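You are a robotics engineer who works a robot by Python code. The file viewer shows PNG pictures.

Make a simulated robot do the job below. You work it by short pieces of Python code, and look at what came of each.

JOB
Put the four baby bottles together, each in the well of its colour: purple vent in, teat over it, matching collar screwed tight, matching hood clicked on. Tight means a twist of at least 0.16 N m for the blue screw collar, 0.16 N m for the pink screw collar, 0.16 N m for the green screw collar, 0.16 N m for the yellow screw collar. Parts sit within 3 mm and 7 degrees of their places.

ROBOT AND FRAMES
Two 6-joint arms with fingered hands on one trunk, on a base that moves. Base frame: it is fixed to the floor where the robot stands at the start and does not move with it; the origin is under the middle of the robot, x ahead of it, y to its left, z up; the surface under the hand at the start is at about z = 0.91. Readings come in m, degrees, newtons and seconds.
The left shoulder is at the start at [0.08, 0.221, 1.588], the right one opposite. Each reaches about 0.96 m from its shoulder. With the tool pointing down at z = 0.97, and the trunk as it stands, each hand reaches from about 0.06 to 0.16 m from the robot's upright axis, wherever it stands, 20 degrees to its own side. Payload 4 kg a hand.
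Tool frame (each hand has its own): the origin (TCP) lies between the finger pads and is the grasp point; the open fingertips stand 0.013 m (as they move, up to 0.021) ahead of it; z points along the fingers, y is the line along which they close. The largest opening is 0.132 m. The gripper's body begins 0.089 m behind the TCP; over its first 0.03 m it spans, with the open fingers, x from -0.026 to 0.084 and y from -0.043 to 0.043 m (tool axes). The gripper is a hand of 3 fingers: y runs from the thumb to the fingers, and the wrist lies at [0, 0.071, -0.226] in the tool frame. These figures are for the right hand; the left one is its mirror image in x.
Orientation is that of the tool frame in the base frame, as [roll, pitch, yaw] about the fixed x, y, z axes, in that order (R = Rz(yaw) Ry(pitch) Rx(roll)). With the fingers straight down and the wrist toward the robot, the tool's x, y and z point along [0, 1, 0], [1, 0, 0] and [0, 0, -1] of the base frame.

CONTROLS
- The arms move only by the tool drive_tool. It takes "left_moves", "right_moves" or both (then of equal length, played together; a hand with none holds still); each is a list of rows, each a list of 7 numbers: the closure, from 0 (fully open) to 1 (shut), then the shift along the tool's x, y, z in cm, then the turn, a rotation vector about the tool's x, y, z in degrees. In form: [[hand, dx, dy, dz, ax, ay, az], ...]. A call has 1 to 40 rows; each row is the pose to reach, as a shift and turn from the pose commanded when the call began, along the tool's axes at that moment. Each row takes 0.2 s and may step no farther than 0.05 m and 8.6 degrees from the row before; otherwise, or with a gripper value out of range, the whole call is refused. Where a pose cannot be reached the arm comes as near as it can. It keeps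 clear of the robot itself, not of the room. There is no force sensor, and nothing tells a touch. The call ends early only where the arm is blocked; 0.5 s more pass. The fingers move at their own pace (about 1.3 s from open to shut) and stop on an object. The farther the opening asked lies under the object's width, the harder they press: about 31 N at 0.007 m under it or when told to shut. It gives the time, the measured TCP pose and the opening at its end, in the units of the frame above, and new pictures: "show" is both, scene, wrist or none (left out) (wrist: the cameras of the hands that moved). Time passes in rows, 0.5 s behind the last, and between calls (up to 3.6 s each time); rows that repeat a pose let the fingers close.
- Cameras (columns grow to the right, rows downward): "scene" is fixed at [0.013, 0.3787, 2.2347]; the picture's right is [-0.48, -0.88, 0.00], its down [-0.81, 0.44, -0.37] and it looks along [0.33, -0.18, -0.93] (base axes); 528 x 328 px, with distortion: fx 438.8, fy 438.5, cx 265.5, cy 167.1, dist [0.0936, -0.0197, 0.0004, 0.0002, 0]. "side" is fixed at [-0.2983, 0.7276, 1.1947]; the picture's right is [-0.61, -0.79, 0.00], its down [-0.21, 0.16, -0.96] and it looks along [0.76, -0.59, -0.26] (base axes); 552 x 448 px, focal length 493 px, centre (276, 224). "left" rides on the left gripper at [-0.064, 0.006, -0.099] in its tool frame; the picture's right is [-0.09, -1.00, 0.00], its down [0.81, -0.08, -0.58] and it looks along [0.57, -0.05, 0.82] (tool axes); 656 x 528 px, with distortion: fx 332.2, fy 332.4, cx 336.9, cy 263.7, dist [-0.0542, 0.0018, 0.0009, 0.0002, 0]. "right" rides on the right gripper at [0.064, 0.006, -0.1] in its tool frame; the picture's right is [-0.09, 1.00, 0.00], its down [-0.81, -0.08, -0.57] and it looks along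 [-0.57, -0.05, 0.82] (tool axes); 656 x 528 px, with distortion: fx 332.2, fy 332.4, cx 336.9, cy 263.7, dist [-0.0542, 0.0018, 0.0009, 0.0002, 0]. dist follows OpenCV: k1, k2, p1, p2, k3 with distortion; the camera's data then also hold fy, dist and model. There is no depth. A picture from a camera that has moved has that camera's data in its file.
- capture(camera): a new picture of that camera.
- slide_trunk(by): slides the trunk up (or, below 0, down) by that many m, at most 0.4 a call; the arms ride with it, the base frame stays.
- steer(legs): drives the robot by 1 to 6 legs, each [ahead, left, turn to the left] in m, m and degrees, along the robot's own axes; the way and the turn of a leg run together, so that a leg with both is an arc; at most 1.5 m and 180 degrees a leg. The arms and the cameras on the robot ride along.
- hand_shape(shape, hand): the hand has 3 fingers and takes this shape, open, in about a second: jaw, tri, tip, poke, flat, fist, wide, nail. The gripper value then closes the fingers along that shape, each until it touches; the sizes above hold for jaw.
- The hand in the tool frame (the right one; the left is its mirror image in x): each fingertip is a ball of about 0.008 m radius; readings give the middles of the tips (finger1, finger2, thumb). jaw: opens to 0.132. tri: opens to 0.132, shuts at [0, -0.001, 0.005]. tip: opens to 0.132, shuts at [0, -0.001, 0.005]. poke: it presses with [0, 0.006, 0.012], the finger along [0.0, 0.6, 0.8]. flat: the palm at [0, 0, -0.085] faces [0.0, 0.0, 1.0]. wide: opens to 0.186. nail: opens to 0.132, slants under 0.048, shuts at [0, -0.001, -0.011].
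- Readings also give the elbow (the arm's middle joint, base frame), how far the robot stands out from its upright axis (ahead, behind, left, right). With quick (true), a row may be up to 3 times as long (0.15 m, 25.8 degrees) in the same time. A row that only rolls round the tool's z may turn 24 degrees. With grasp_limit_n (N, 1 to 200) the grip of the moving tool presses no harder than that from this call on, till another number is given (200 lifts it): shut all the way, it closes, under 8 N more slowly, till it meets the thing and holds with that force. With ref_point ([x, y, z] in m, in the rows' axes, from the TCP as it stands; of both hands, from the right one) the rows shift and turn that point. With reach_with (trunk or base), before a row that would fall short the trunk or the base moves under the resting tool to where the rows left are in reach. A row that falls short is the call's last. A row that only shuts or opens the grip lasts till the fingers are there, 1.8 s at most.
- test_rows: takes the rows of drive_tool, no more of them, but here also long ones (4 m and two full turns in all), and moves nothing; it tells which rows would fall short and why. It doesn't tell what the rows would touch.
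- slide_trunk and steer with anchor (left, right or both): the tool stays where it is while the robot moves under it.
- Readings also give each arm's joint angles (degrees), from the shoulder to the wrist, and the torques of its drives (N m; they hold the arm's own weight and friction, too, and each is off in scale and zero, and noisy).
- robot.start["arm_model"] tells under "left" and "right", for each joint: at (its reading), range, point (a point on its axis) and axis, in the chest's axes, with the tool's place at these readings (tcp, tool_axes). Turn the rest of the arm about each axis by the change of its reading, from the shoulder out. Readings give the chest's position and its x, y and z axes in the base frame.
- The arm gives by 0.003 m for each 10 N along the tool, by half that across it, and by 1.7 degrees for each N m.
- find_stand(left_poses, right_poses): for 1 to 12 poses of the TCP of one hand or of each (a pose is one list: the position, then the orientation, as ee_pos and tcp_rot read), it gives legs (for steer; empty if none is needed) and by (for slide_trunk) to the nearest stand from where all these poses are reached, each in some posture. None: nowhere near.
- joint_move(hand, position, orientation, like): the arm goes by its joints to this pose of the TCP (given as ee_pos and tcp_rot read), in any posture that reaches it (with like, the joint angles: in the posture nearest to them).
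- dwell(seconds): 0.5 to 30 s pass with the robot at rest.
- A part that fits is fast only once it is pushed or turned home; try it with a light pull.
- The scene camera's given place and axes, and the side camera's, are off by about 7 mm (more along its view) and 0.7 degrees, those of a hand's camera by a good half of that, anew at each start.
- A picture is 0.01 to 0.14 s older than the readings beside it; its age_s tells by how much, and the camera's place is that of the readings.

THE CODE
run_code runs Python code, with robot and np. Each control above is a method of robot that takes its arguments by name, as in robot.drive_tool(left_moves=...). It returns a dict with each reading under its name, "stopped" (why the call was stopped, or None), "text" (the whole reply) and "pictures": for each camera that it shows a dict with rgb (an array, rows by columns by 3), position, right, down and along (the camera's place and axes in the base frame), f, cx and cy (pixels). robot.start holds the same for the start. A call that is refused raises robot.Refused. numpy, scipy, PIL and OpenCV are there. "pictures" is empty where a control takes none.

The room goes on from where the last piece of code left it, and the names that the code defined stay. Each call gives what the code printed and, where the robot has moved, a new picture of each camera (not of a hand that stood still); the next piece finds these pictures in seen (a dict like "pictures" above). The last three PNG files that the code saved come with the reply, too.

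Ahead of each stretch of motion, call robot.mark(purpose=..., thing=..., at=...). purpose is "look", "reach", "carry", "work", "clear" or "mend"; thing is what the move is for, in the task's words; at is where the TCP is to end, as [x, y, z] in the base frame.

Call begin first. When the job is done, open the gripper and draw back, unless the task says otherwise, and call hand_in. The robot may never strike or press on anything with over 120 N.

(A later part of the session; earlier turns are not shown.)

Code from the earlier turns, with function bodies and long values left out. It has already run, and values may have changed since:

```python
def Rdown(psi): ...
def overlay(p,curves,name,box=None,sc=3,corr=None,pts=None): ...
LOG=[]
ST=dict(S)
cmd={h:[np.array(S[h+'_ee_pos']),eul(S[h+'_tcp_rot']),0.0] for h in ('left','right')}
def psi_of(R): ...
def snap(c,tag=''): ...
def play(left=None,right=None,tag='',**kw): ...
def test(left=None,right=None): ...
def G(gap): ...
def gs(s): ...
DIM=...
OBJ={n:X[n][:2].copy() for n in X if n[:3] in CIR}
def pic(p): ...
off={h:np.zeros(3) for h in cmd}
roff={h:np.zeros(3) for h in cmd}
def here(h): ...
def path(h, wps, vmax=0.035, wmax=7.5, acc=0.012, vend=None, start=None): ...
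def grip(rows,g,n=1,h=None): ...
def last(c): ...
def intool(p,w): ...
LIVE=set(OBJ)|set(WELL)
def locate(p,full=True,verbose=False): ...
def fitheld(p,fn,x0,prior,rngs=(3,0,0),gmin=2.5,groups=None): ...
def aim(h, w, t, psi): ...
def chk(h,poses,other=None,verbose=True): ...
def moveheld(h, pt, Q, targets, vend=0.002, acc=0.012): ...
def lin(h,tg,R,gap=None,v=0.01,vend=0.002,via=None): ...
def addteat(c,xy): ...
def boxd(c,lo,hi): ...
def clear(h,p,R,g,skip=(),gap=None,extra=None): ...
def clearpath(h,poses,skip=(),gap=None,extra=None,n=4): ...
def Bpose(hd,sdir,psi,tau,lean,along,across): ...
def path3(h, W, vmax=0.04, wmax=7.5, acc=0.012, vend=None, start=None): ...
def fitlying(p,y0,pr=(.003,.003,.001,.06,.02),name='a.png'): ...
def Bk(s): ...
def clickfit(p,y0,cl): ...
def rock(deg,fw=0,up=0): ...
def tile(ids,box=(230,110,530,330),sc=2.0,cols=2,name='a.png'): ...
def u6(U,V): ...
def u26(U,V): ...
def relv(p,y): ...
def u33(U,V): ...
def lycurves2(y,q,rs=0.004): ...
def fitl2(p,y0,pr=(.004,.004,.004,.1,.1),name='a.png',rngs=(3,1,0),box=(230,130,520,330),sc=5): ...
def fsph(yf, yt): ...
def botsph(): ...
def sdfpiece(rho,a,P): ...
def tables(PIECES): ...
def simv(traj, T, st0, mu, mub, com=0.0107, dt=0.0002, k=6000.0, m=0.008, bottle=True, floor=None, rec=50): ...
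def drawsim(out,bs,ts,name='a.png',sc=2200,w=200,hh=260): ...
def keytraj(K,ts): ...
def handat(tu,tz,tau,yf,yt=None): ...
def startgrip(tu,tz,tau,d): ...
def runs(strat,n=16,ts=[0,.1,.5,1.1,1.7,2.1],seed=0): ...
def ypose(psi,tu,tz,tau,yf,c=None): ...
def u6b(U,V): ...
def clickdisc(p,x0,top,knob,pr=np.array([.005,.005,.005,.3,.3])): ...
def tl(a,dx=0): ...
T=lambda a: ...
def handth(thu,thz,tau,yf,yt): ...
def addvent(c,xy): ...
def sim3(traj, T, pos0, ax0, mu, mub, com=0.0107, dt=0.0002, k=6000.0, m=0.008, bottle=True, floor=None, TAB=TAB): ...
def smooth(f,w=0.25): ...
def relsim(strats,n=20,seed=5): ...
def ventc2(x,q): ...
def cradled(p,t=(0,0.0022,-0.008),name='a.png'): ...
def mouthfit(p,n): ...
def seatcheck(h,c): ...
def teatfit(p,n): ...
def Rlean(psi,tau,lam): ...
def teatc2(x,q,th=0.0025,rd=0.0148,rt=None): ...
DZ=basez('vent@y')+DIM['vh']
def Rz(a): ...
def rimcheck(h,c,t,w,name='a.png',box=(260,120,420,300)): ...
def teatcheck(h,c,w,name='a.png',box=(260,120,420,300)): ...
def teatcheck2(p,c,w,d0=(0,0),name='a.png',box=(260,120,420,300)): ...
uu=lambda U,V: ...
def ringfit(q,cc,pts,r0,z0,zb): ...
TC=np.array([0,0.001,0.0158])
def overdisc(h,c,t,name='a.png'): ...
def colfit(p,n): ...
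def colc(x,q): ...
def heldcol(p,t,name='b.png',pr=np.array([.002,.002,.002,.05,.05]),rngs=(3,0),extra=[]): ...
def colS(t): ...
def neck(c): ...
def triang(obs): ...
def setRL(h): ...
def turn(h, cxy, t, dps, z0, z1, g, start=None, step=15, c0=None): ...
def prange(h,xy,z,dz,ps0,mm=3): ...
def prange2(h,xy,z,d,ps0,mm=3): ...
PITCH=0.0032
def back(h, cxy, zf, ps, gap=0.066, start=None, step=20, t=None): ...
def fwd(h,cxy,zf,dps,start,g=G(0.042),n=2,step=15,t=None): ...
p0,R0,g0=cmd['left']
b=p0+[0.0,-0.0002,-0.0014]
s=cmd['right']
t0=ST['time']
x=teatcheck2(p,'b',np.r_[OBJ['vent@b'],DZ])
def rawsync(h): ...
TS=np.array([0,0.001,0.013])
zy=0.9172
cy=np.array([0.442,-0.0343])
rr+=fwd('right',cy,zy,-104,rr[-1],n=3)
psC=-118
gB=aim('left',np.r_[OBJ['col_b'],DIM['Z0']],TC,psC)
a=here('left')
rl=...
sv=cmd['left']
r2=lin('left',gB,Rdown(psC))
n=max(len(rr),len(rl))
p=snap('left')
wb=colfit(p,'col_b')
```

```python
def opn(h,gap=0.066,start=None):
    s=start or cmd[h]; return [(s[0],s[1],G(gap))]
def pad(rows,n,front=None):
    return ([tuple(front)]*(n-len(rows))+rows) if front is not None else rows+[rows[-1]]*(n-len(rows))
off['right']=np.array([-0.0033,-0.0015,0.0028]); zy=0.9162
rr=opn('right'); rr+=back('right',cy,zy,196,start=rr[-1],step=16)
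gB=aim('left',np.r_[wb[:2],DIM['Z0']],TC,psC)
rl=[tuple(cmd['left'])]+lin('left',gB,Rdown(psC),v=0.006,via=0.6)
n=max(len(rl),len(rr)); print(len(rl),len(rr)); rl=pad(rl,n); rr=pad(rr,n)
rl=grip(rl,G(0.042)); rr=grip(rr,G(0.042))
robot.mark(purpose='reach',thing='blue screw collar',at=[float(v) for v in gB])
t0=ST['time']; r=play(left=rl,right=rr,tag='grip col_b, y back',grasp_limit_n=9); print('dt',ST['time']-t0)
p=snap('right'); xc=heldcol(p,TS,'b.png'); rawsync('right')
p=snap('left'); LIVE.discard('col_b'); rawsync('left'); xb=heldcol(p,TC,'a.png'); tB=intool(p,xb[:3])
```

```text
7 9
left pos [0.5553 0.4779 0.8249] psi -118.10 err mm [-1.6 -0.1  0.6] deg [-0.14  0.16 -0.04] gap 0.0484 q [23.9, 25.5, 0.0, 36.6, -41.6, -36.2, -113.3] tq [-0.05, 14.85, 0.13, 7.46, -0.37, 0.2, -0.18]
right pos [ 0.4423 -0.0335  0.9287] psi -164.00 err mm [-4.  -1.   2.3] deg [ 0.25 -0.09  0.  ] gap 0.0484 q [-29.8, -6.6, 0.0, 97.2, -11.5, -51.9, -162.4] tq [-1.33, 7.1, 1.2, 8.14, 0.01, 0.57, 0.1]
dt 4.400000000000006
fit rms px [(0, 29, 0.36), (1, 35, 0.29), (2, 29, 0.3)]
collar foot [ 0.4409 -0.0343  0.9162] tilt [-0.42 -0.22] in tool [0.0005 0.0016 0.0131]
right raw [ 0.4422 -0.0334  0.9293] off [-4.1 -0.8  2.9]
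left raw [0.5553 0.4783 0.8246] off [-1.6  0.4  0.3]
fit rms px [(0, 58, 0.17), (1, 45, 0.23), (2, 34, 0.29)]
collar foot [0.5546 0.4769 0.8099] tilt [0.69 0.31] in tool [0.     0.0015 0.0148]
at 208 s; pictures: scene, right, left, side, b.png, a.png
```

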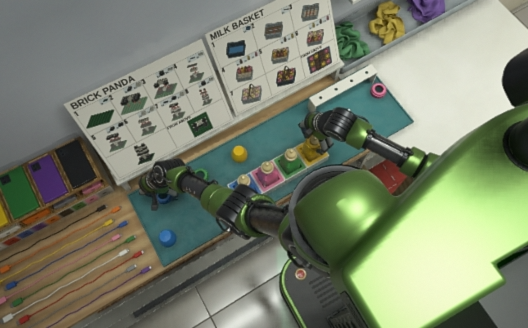

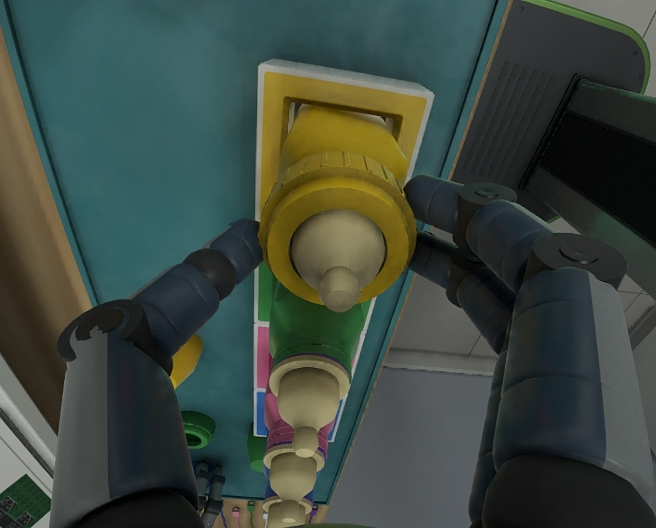

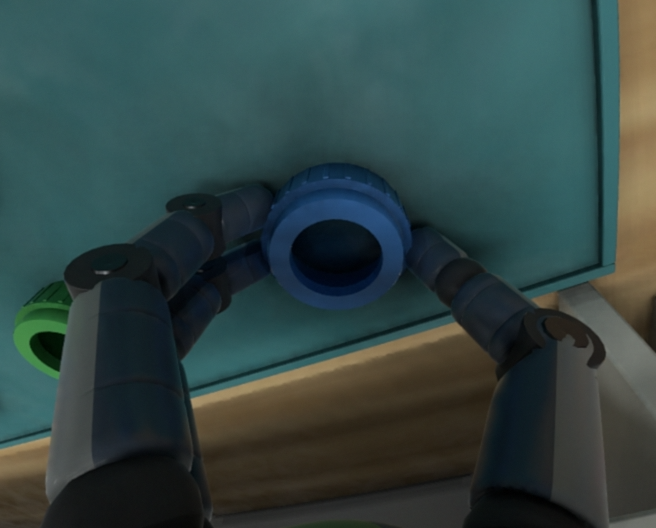

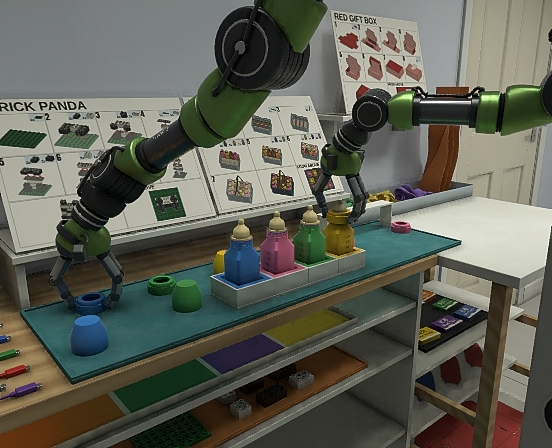

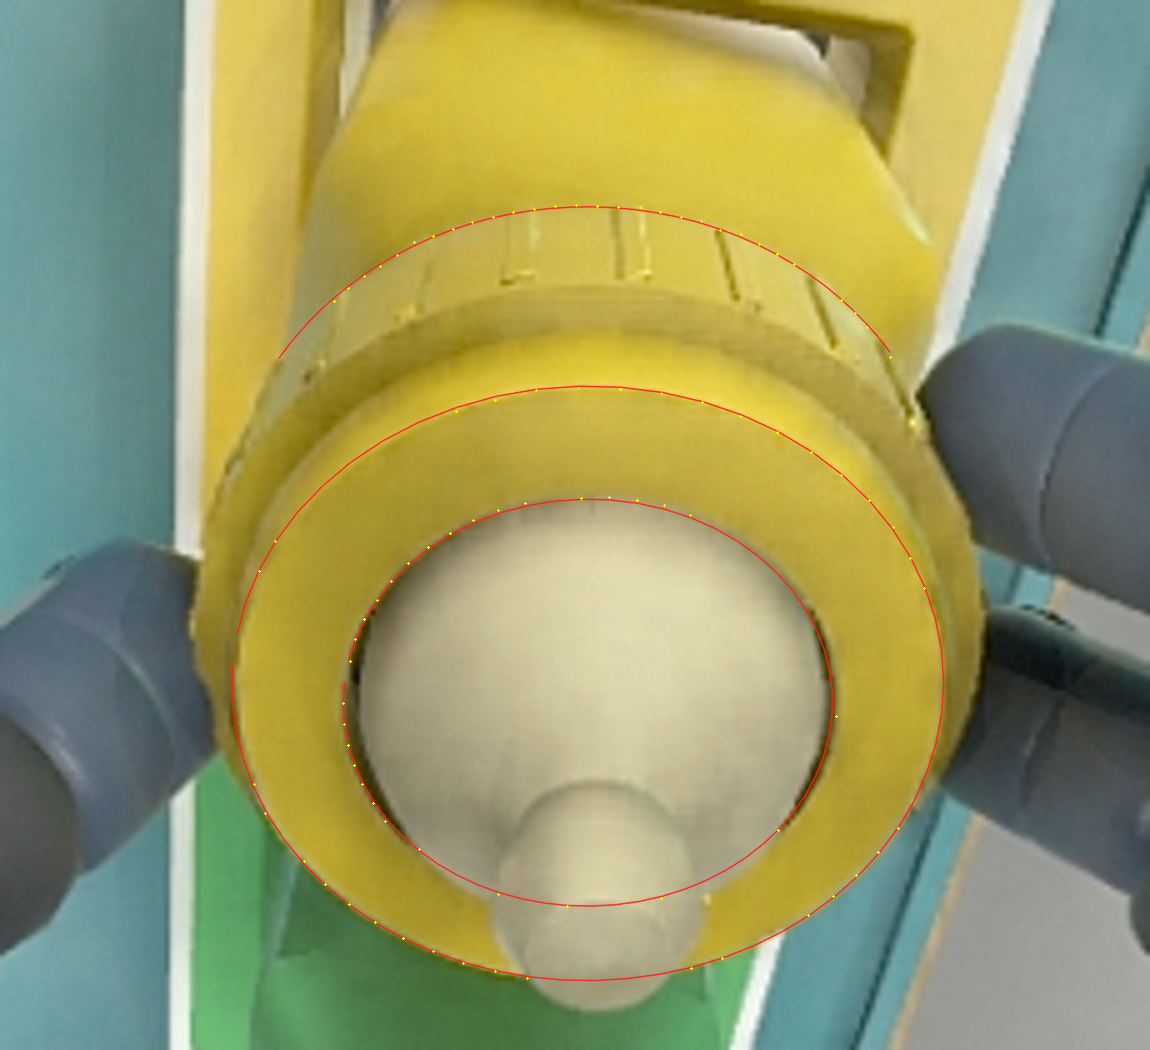

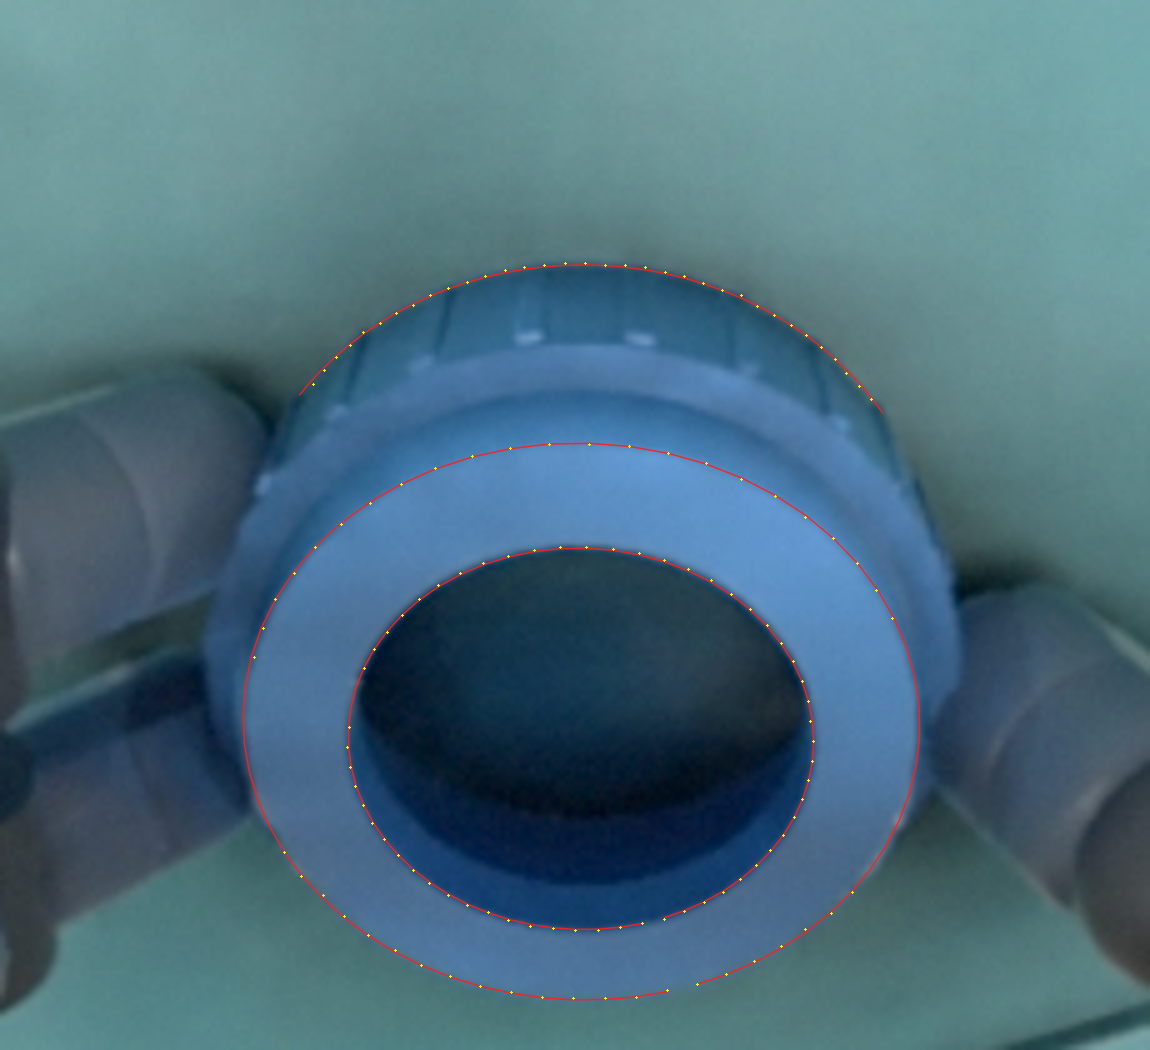

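```python
off['right']=np.array([-0.0035,-0.0012,0.0028]); cy=np.array([0.4418,-0.0342]); zy=0.9162
def stroke(h,cxy,zf,dps,start=None,step=15,t=None):
    t=TS if t is None else t; s=start or cmd[h]; w=s[0]+off[h]+Rdown(psi_of(s[1]))@t
    return turn(h,cxy,t,dps,w[2],zf+PITCH*dps/360,s[2],start=s,step=step,c0=w[:2])
PITCH=0.0035
rr=stroke('right',cy,zy,-104)
off['left']=np.array([-0.0012,-0.0008,0.0005])
psS=-72; hv=aim('left',np.r_[OBJ['teat@b'],0.946],tB,psS); a=here('left')
rl=path('left',[(a+[-0.004,-0.004,0.06],psC,None,0.04,0.03),(np.r_[hv[:2]+[0.03,0.07],1.0],-85,None,0.08,0.04),(np.r_[hv[:2],0.998],psS,None,0.016,0.03),(hv,psS,None,0,0.012)])
print(len(rr),len(rl),hv)
clearpath('left',rl,extra=colS(tB),gap=0.048); chk('left',rl,rr); chk('right',rr,rl)
r2=rr+opn('right',start=rr[-1])*4; r2+=back('right',cy,zy-0.001,196,start=r2[-1],step=16); print(len(r2)); chk('left',rl,r2)
# worst case both
print(test(left=rl))
```

```text
8 16 [0.4326 0.2301 0.9608]
clear mm [('mat', 4.1), ('teat@b', 8.2), ('obs@b', 23.2), ('teat@p', 28.6)]
left 16 rows; joint margin 1 at 12 arm gap 0.031 q end [  -9.   -0.    0.   96.  -38. -111.  -72.]
right 8 rows; joint margin 6 at 7 arm gap 0.14 q end [ -35.   11.    0.   76.  -35. -109.  -62.]
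20
left 16 rows; joint margin 1 at 12 arm gap 0.046 q end [  -9.   -0.    0.   96.  -38. -111.  -72.]
every row is in reach
left fingertips at the last pose, as now bent (base frame): [[0.432, 0.195, 0.956], [0.455, 0.202, 0.956], [0.423, 0.26, 0.956]]
at 208 s; pictures: scene, side
```

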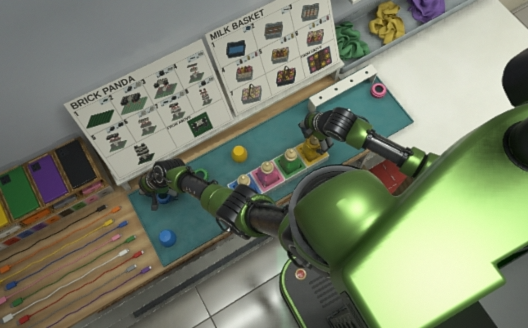

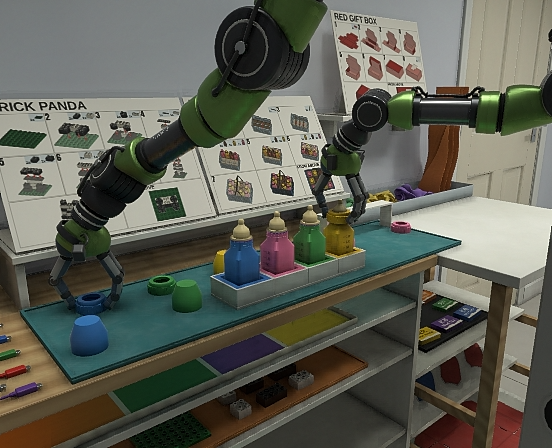

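```python
psS=-74; hv=aim('left',np.r_[OBJ['teat@b'],0.946],tB,psS); a=here('left')
rl=path('left',[(a+[-0.004,-0.004,0.06],psC,None,0.04,0.026),(np.r_[hv[:2]+[0.03,0.07],1.0],-92,None,0.08,0.032),(np.r_[hv[:2],0.998],-79,None,0.016,0.025),(hv,psS,None,0,0.010)],vmax=0.032)
rr=stroke('right',cy,zy,-104); rr+=opn('right',start=rr[-1])*4; rr+=back('right',cy,zy-0.001,196,start=rr[-1],step=16)
n=max(len(rl),len(rr)); print(len(rl),len(rr)); rl=pad(rl,n); rr=pad(rr,n); rr=grip(rr,G(0.042)); rl=pad(rl,n+1)
c1=clearpath('left',rl,extra=colS(tB),gap=0.048); ok=chk('left',rl,rr) and chk('right',rr,rl)
assert ok and c1>0.002
robot.mark(purpose='carry',thing='blue screw collar',at=[float(v) for v in hv])
t0=ST['time']; r=play(left=rl,right=rr,tag='col_b hover, y stroke4'); print('dt',ST['time']-t0)
p=snap('right'); xc=heldcol(p,TS,'b.png'); rawsync('right')
p=snap('left'); LIVE.discard('teat@b'); locate(p,False); LIVE.add('teat@b'); xb=heldcol(p,tB,'a.png',extra=teatc2(np.r_[OBJ['teat@b'],DZ,0,0],pic(p),0.0026,0.0151,0.0204)[3:]); tB=intool(p,xb[:3])
```

```text
17 20
clear mm [('mat', 4.1), ('teat@b', 8.2), ('obs@b', 23.2), ('teat@p', 28.6)]
left 21 rows; joint margin 4 at 13 arm gap 0.048 q end [  -9.   -1.    0.   96.  -38. -110.  -74.]
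right 21 rows; joint margin 6 at 7 arm gap 0.048 q end [ -29.   -5.    0.   95.  -11.  -51. -163.]
left pos [0.4342 0.2298 0.961 ] psi -73.80 err mm [ 0.4 -1.1  0.7] deg [0.15 0.15 0.26] gap 0.0483 q [-9.1, -1.2, 0.0, 96.8, -38.4, -110.2, -73.8] tq [-0.35, 6.58, 0.11, 8.5, -0.63, -0.12, -0.17]
right pos [ 0.4418 -0.0357  0.9271] psi -164.00 err mm [-4.5 -3.   1.7] deg [ 0.    0.05 -0.  ] gap 0.0474 q [-29.8, -6.5, 0.0, 96.8, -11.6, -51.9, -162.2] tq [-0.9, 7.12, 2.04, 8.3, 0.01, 0.47, -0.05]
dt 5.599999999999994
fit rms px [(0, 40, 0.66), (1, 36, 0.48), (2, 30, 0.35)]
collar foot [ 0.4411 -0.0357  0.9154] tilt [-0.33 -0.67] in tool [0.0002 0.001  0.0122]
right raw [ 0.442  -0.0351  0.9276] off [-4.3 -2.4  2.2]
pic 186 PC [-0.9 -0.  -0.3] [ 0.07 -0.02 -0.03] used ['col_g', 'hood_g', 'teat@p'] dropped []
left true [0.4328 0.23   0.9607] off mm [-1.1 -0.9  0.4] rot [0.21 0.08 0.16]
fit rms px [(0, 53, 0.28), (1, 45, 0.3), (2, 26, 0.43)]
collar foot [0.4333 0.2287 0.9459] tilt [0.65 0.94] in tool [0.0001 0.0015 0.0148]
at 213 s; pictures: scene, left, side, b.png, a.png
```

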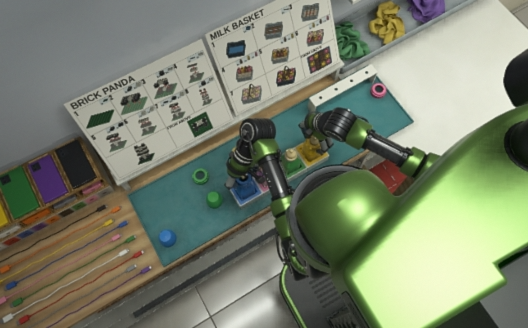

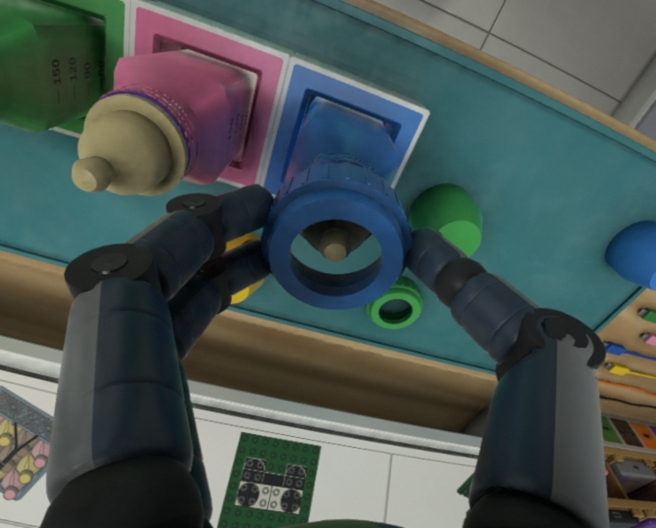

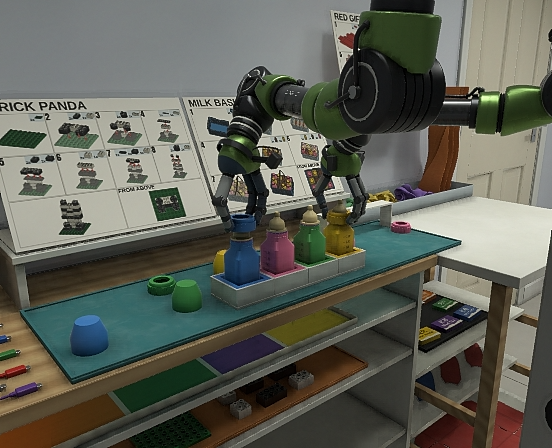

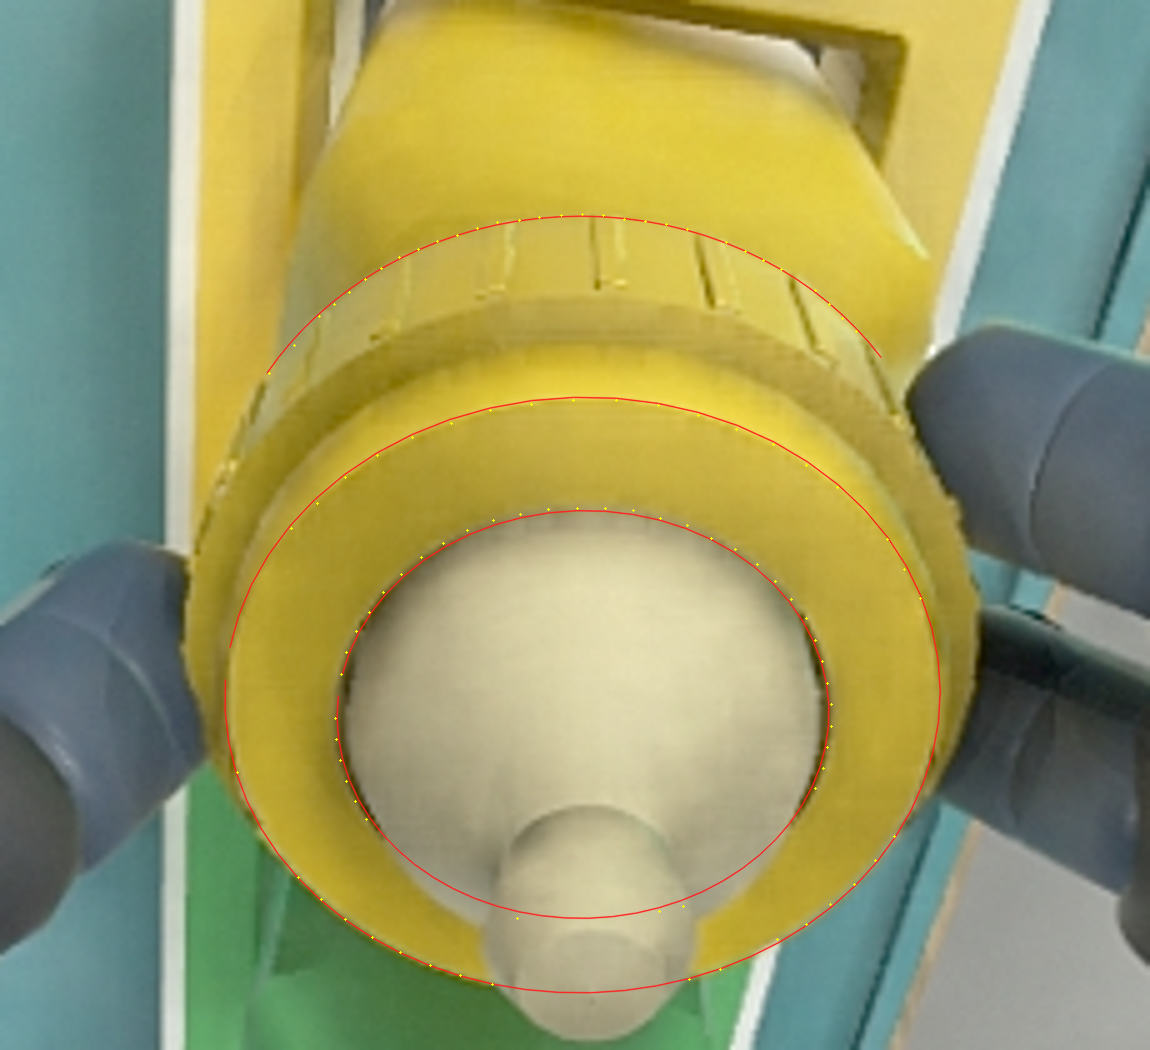

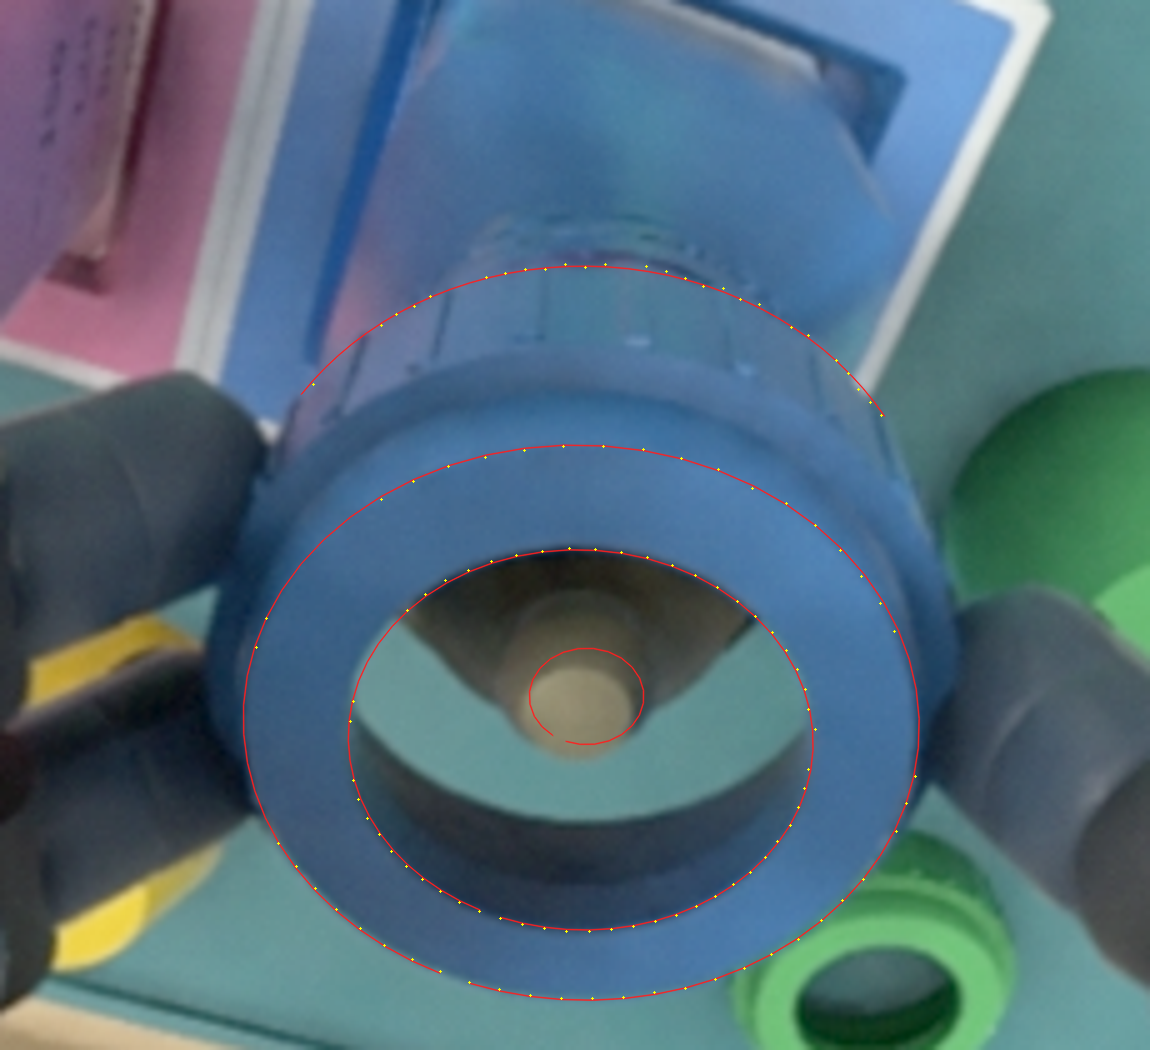

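```python
def nipfit(p,xy,z=0.9614,rng=5,name=None,box=(290,210,390,300)):
    fn=lambda x,q:[teatc2(np.r_[x[:2],x[2]-0.9614+DZ,0,0],q,0.0026,0.0151,0.0204)[3]]
    x,cs,E=fitheld(p,fn,np.r_[xy,z],np.array([.003,.003,1e-5]),rngs=(rng,0),gmin=1.5); print('nipple',x)
    if name:
        q=pic(p); overlay(dict(q,rgb=np.clip((q['rgb']/255.)**0.7*320,0,255).astype(np.uint8)),cs,name,box,9,None,E)
    return x
pl=last('left'); xn=nipfit(pl,OBJ['teat@b'],name='a.png')
pp=[q for q in LOG if q.get('id')==179][0]; xn2=nipfit(pp,OBJ['teat@b'],name='b.png',box=(290,230,390,320))
def rayof(p,x):
    q=pic(p); d=x-q['position']; return q['position'],d/np.linalg.norm(d)
A=np.zeros((3,3));b=np.zeros(3)
for p_,x_ in ((pl,xn),(pp,xn2)):
    o,d=rayof(p_,x_); M=np.eye(3)-np.outer(d,d); A+=M; b+=M@o
print('triang',np.linalg.solve(A,b))
```

```text
fit rms px [(0, 22, 0.32)]
nipple [0.4348 0.2286 0.9614]
fit rms px [(0, 20, 0.4)]
nipple [0.435  0.2273 0.9614]
triang [0.4338 0.2282 0.963 ]
at 213 s; pictures: a.png, b.png
```

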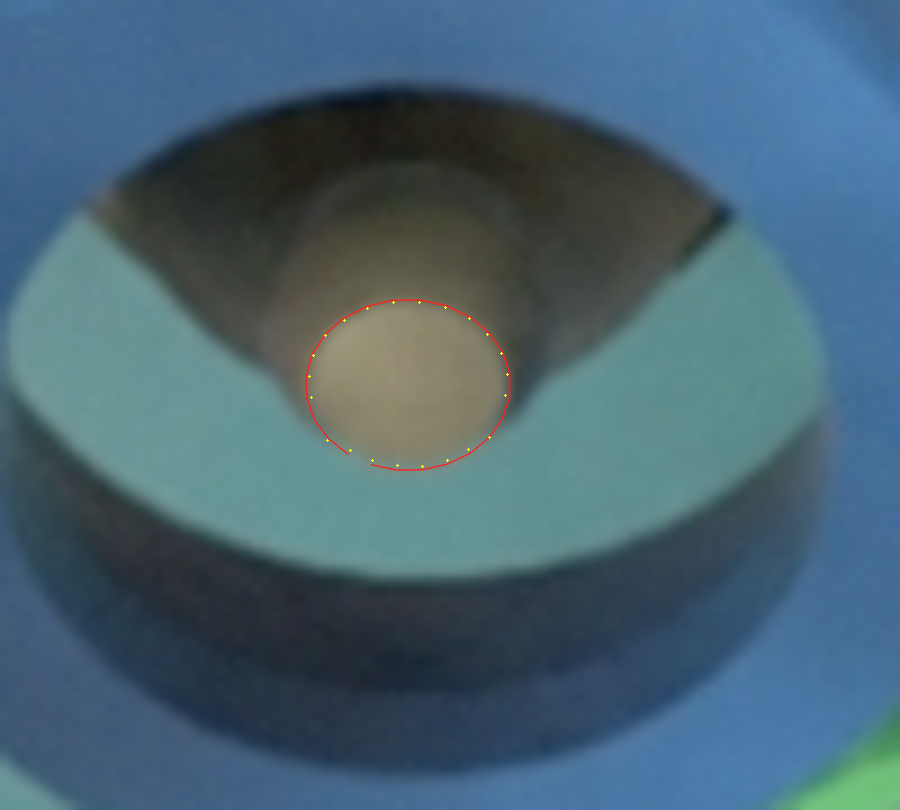

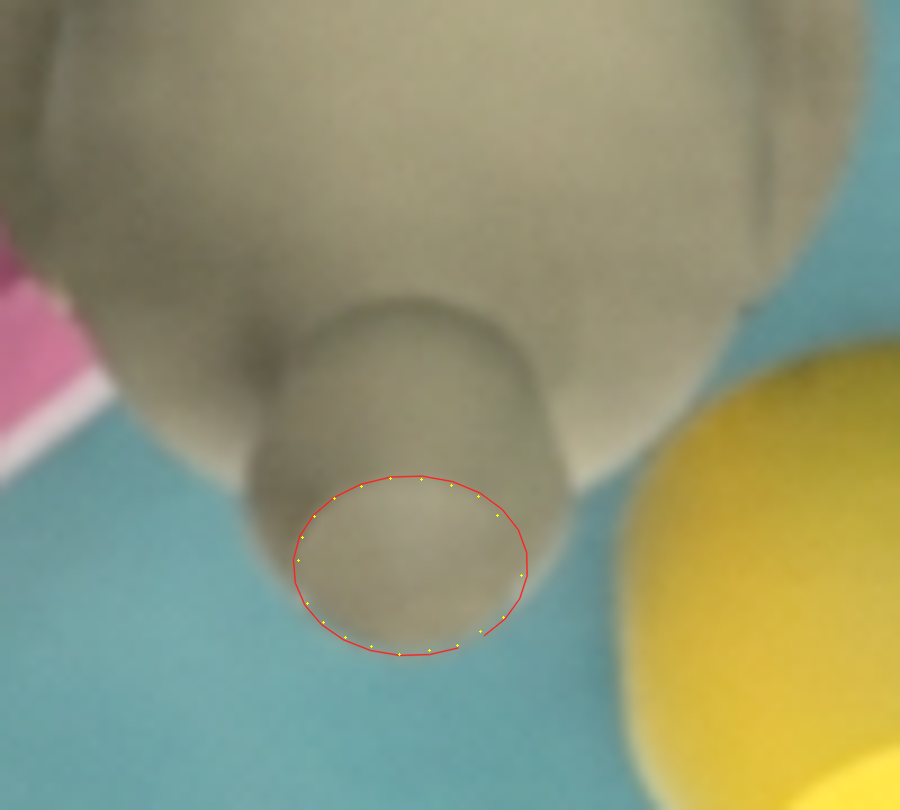

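```python
cT=np.array([0.4337,0.2286])
Q=Rz(4) if np.array(Rz(4)).shape==(3,3) and abs(Rz(4)[0,0]-np.cos(np.radians(4)))<1e-6 else None; print(Q is not None)
rl=moveheld('left',xb[:3],Q,[(np.r_[cT,0.934],0.003),(np.r_[cT,0.9250],0.0015)],vend=0.001)
off['right']=np.array([-0.0037,-0.0016,0.0025]); zy=0.9153
rr=stroke('right',cy,zy,-104); rr+=opn('right',start=rr[-1])*4; rr+=back('right',cy,zy-0.001,196,start=rr[-1],step=16)
n=max(len(rl),len(rr)); print(len(rl),len(rr)); rl=pad(rl,n); rr=pad(rr,n); rr=grip(rr,G(0.042)); rl=pad(rl,n+1)
ok=chk('left',rl,rr) and chk('right',rr,rl); tx=test(left=rl,right=rr); print(tx); assert ok and 'every row' in tx
robot.mark(purpose='work',thing='yellow screw collar',at=[float(v) for v in rr[-1][0]+off['right']])
t0=ST['time']; r=play(left=rl,right=rr,tag='col_b down, y stroke5'); print('dt',ST['time']-t0)
p=snap('right'); xc=heldcol(p,TS,'b.png'); rawsync('right')
p=snap('left'); LIVE.discard('teat@b'); locate(p,False); xb=heldcol(p,tB,'a.png'); tB=intool(p,xb[:3]); xn=nipfit(p,cT,z=0.9622)
```

```text
True
13 20
left 21 rows; joint margin 5 at 5 arm gap 0.028 q end [  -8.    0.    0.   91.  -37. -109.  -69.]
right 21 rows; joint margin 7 at 7 arm gap 0.028 q end [ -30.   -5.    0.   95.  -12.  -51. -162.]
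every row is in reach
left fingertips at the last pose, as now bent (base frame): [[0.433, 0.195, 0.935], [0.456, 0.203, 0.935], [0.422, 0.26, 0.936]]
right fingertips at the last pose, as now bent (base frame): [[0.415, -0.055, 0.922], [0.409, -0.032, 0.922], [0.473, -0.025, 0.923]]
left pos [0.433  0.2297 0.9402] psi -70.00 err mm [-1.2 -1.1  0.8] deg [0.14 0.16 0.06] gap 0.0483 q [-8.7, -0.3, 0.0, 92.3, -36.7, -109.4, -68.3] tq [-0.1, 6.85, 0.05, 8.28, -0.56, -0.17, -0.18]
right pos [ 0.4424 -0.0349  0.9259] psi -164.00 err mm [-4.1 -2.6  1.1] deg [ 0.03 -0.05  0.  ] gap 0.0488 q [-30.0, -6.5, 0.0, 96.7, -11.7, -51.7, -162.2] tq [-0.64, 8.01, 1.74, 8.04, 0.03, 0.47, 0.1]
dt 5.5
fit rms px [(0, 22, 0.61), (1, 38, 0.27), (2, 29, 0.36)]
collar foot [ 0.4414 -0.0354  0.9139] tilt [-0.98 -0.71] in tool [0.0007 0.0007 0.013 ]
right raw [ 0.4419 -0.0344  0.9269] off [-4.5 -2.1  2.1]
pic 188 PC [ 0.3 -0.7 -1.3] [-0.01  0.03  0.03] used ['col_g', 'teat@p'] dropped []
left true [0.4331 0.2298 0.939 ] off mm [-1.  -1.1 -0.4] rot [0.07 0.11 0.09]
fit rms px [(0, 49, 0.2), (1, 40, 0.31), (2, 27, 0.39)]
collar foot [0.4336 0.2285 0.9243] tilt [0.39 0.91] in tool [0.     0.0013 0.0147]
fit rms px [(0, 19, 0.33)]
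nipple [0.4346 0.2285 0.9622]
at 219 s; pictures: scene, left, side, b.png, a.png
```

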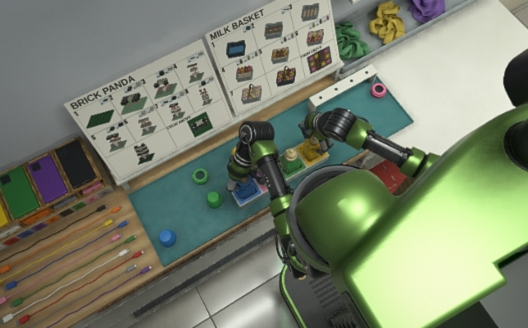

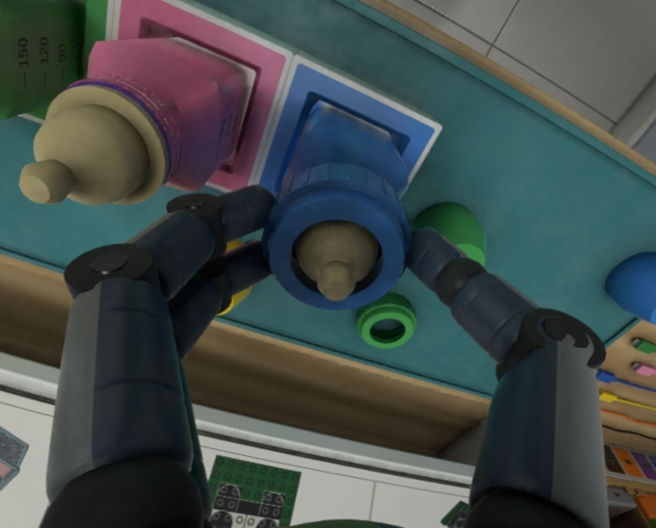

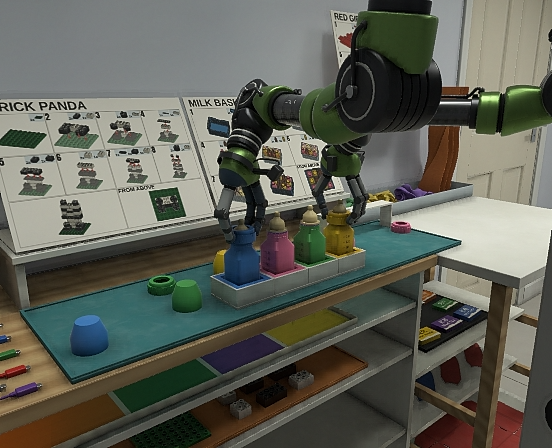

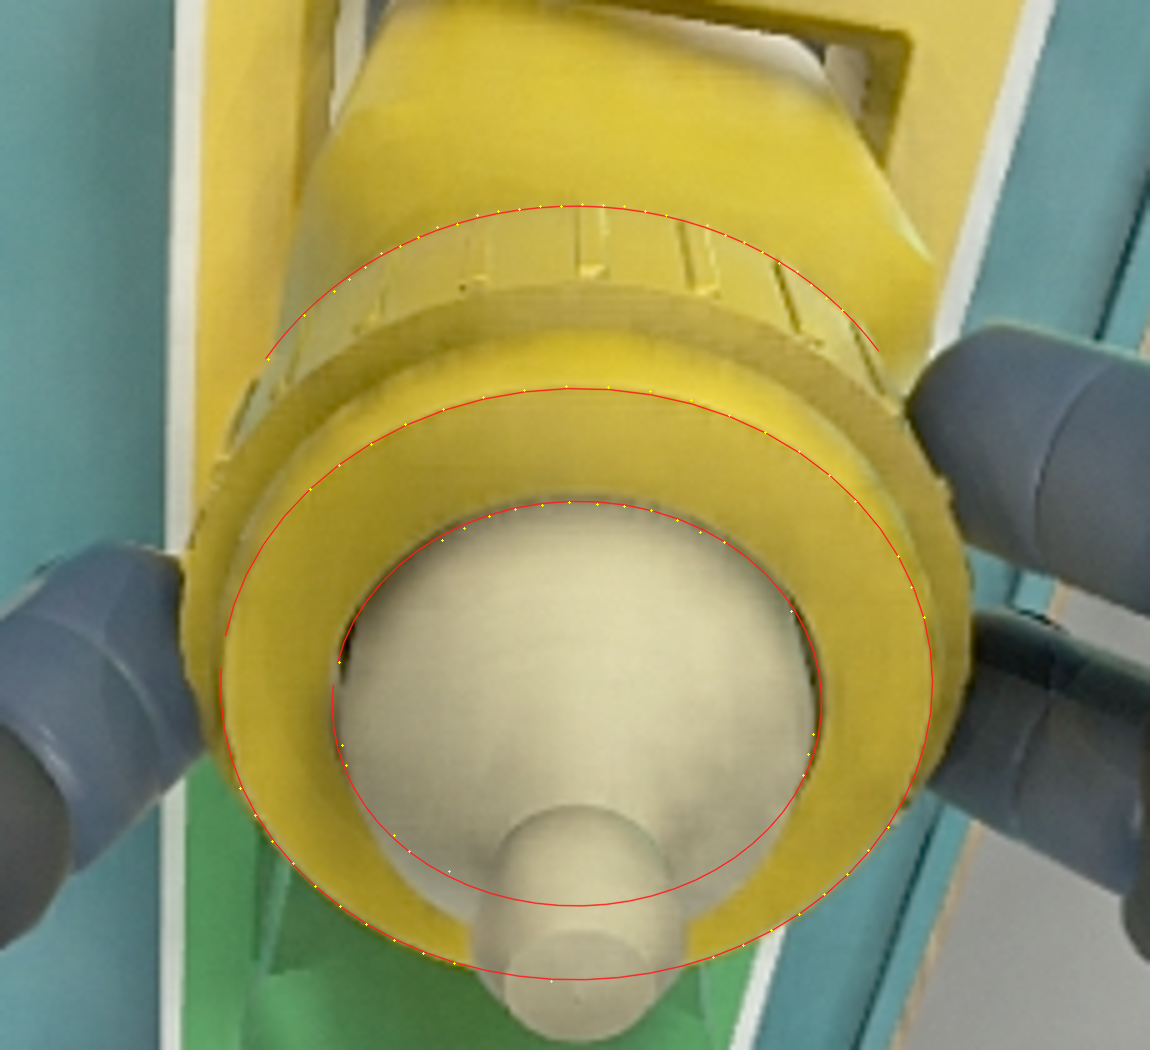

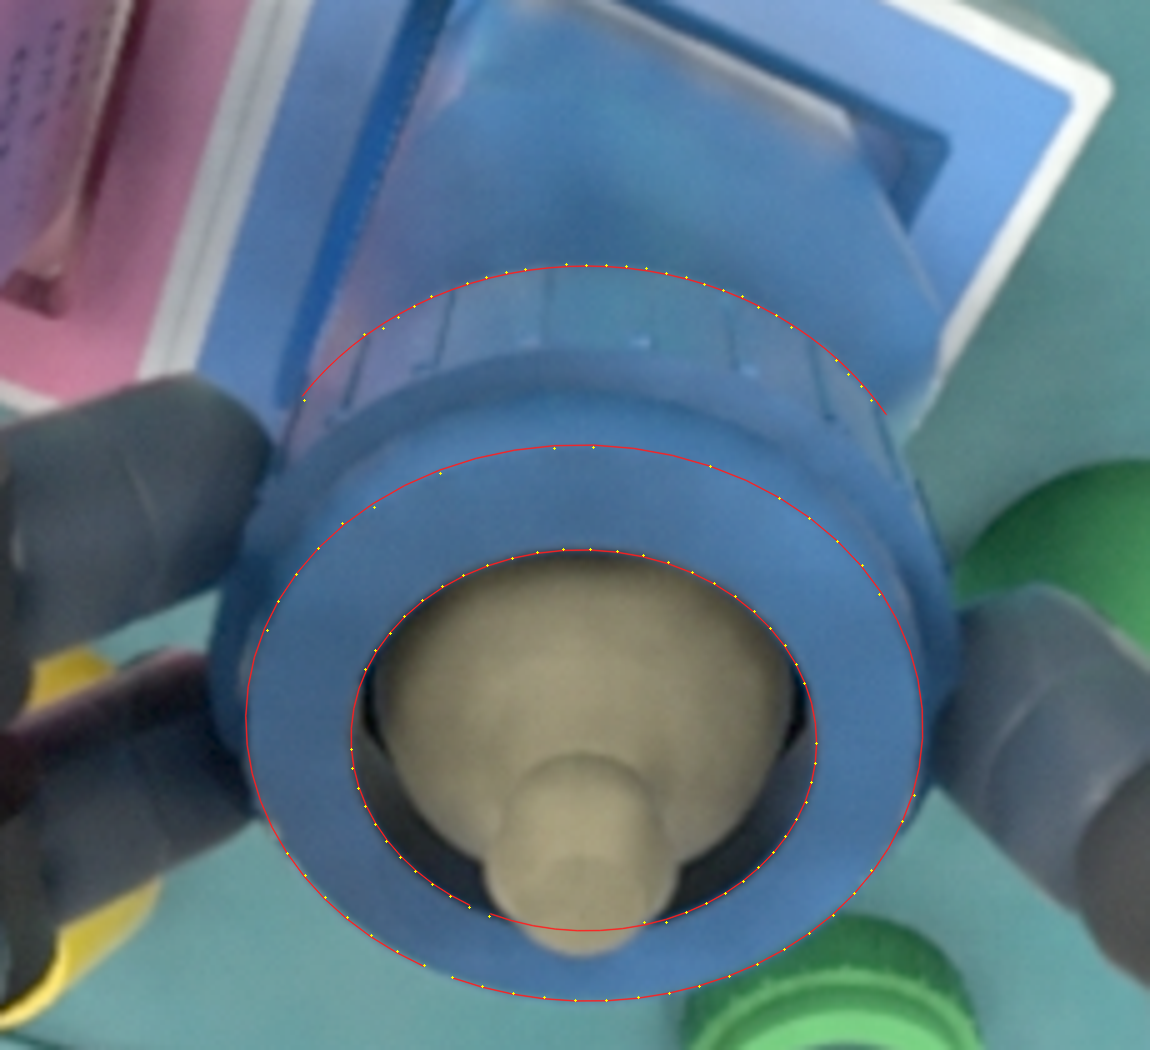

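```python
cb=np.array([0.4320,0.2299]); off['left']=np.array([-0.0011,-0.0011,0.0004]); pt=cmd['left'][0]+off['left']+Rdown(-70)@tB; print(pt)
rl=moveheld('left',pt,np.eye(3),[(np.r_[cb,0.9242],0.001),(np.r_[cb,0.9186],0.0012)],vend=0.001)
off['right']=np.array([-0.0037,-0.0016,0.0022]); zy=0.9141
rr=stroke('right',cy,zy,-104)
n=max(len(rl),len(rr)); print(len(rl),len(rr)); rl=pad(rl,n); rr=pad(rr,n)
robot.mark(purpose='work',thing='yellow screw collar',at=[float(v) for v in rr[-1][0]+off['right']])
t0=ST['time']; r=play(left=rl,right=rr,tag='col_b on, y stroke6'); print('dt',ST['time']-t0)
p=snap('right'); xc=heldcol(p,TS,'b.png'); rawsync('right')
p=snap('left'); rawsync('left'); xb=heldcol(p,tB,'a.png'); xn=nipfit(p,cb+[0.001,-0.001],z=0.9622)
```

```text
[0.4335 0.2285 0.9251]
7 8
left pos [0.431  0.2303 0.9335] psi -69.90 err mm [-1.6 -1.9  0.6] deg [0.05 0.12 0.16] gap 0.0484 q [-8.6, -0.6, 0.0, 91.8, -36.5, -108.6, -67.9] tq [-0.62, 7.34, 0.1, 7.26, -0.49, -0.1, -0.11]
right pos [ 0.4415 -0.0348  0.9255] psi 92.30 err mm [-4.  -1.2  1.6] deg [ 0.04 -0.15  0.3 ] gap 0.0481 q [-35.8, 9.5, 0.0, 78.3, -34.9, -109.1, -61.8] tq [-0.75, 12.76, 1.97, 5.84, -0.43, -0.05, 0.27]
dt 2.0999999999999943
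fit rms px [(0, 33, 0.64), (1, 42, 0.43), (2, 31, 0.37)]
collar foot [ 0.4414 -0.0343  0.9128] tilt [0.13 0.76] in tool [-0.0008  0.0012  0.0131]
right raw [ 0.4407 -0.0354  0.9259] off [-4.8 -1.8  2. ]
left raw [0.4312 0.2304 0.9338] off [-1.4 -1.8  1. ]
fit rms px [(0, 42, 0.31), (1, 31, 0.41), (2, 29, 0.33)]
collar foot [0.4318 0.2291 0.9194] tilt [-0.29  0.68] in tool [0.     0.0014 0.0145]
fit rms px [(0, 17, 0.35)]
nipple [0.4336 0.2304 0.9622]
at 221 s; pictures: scene, right, left, side, b.png, a.png
```

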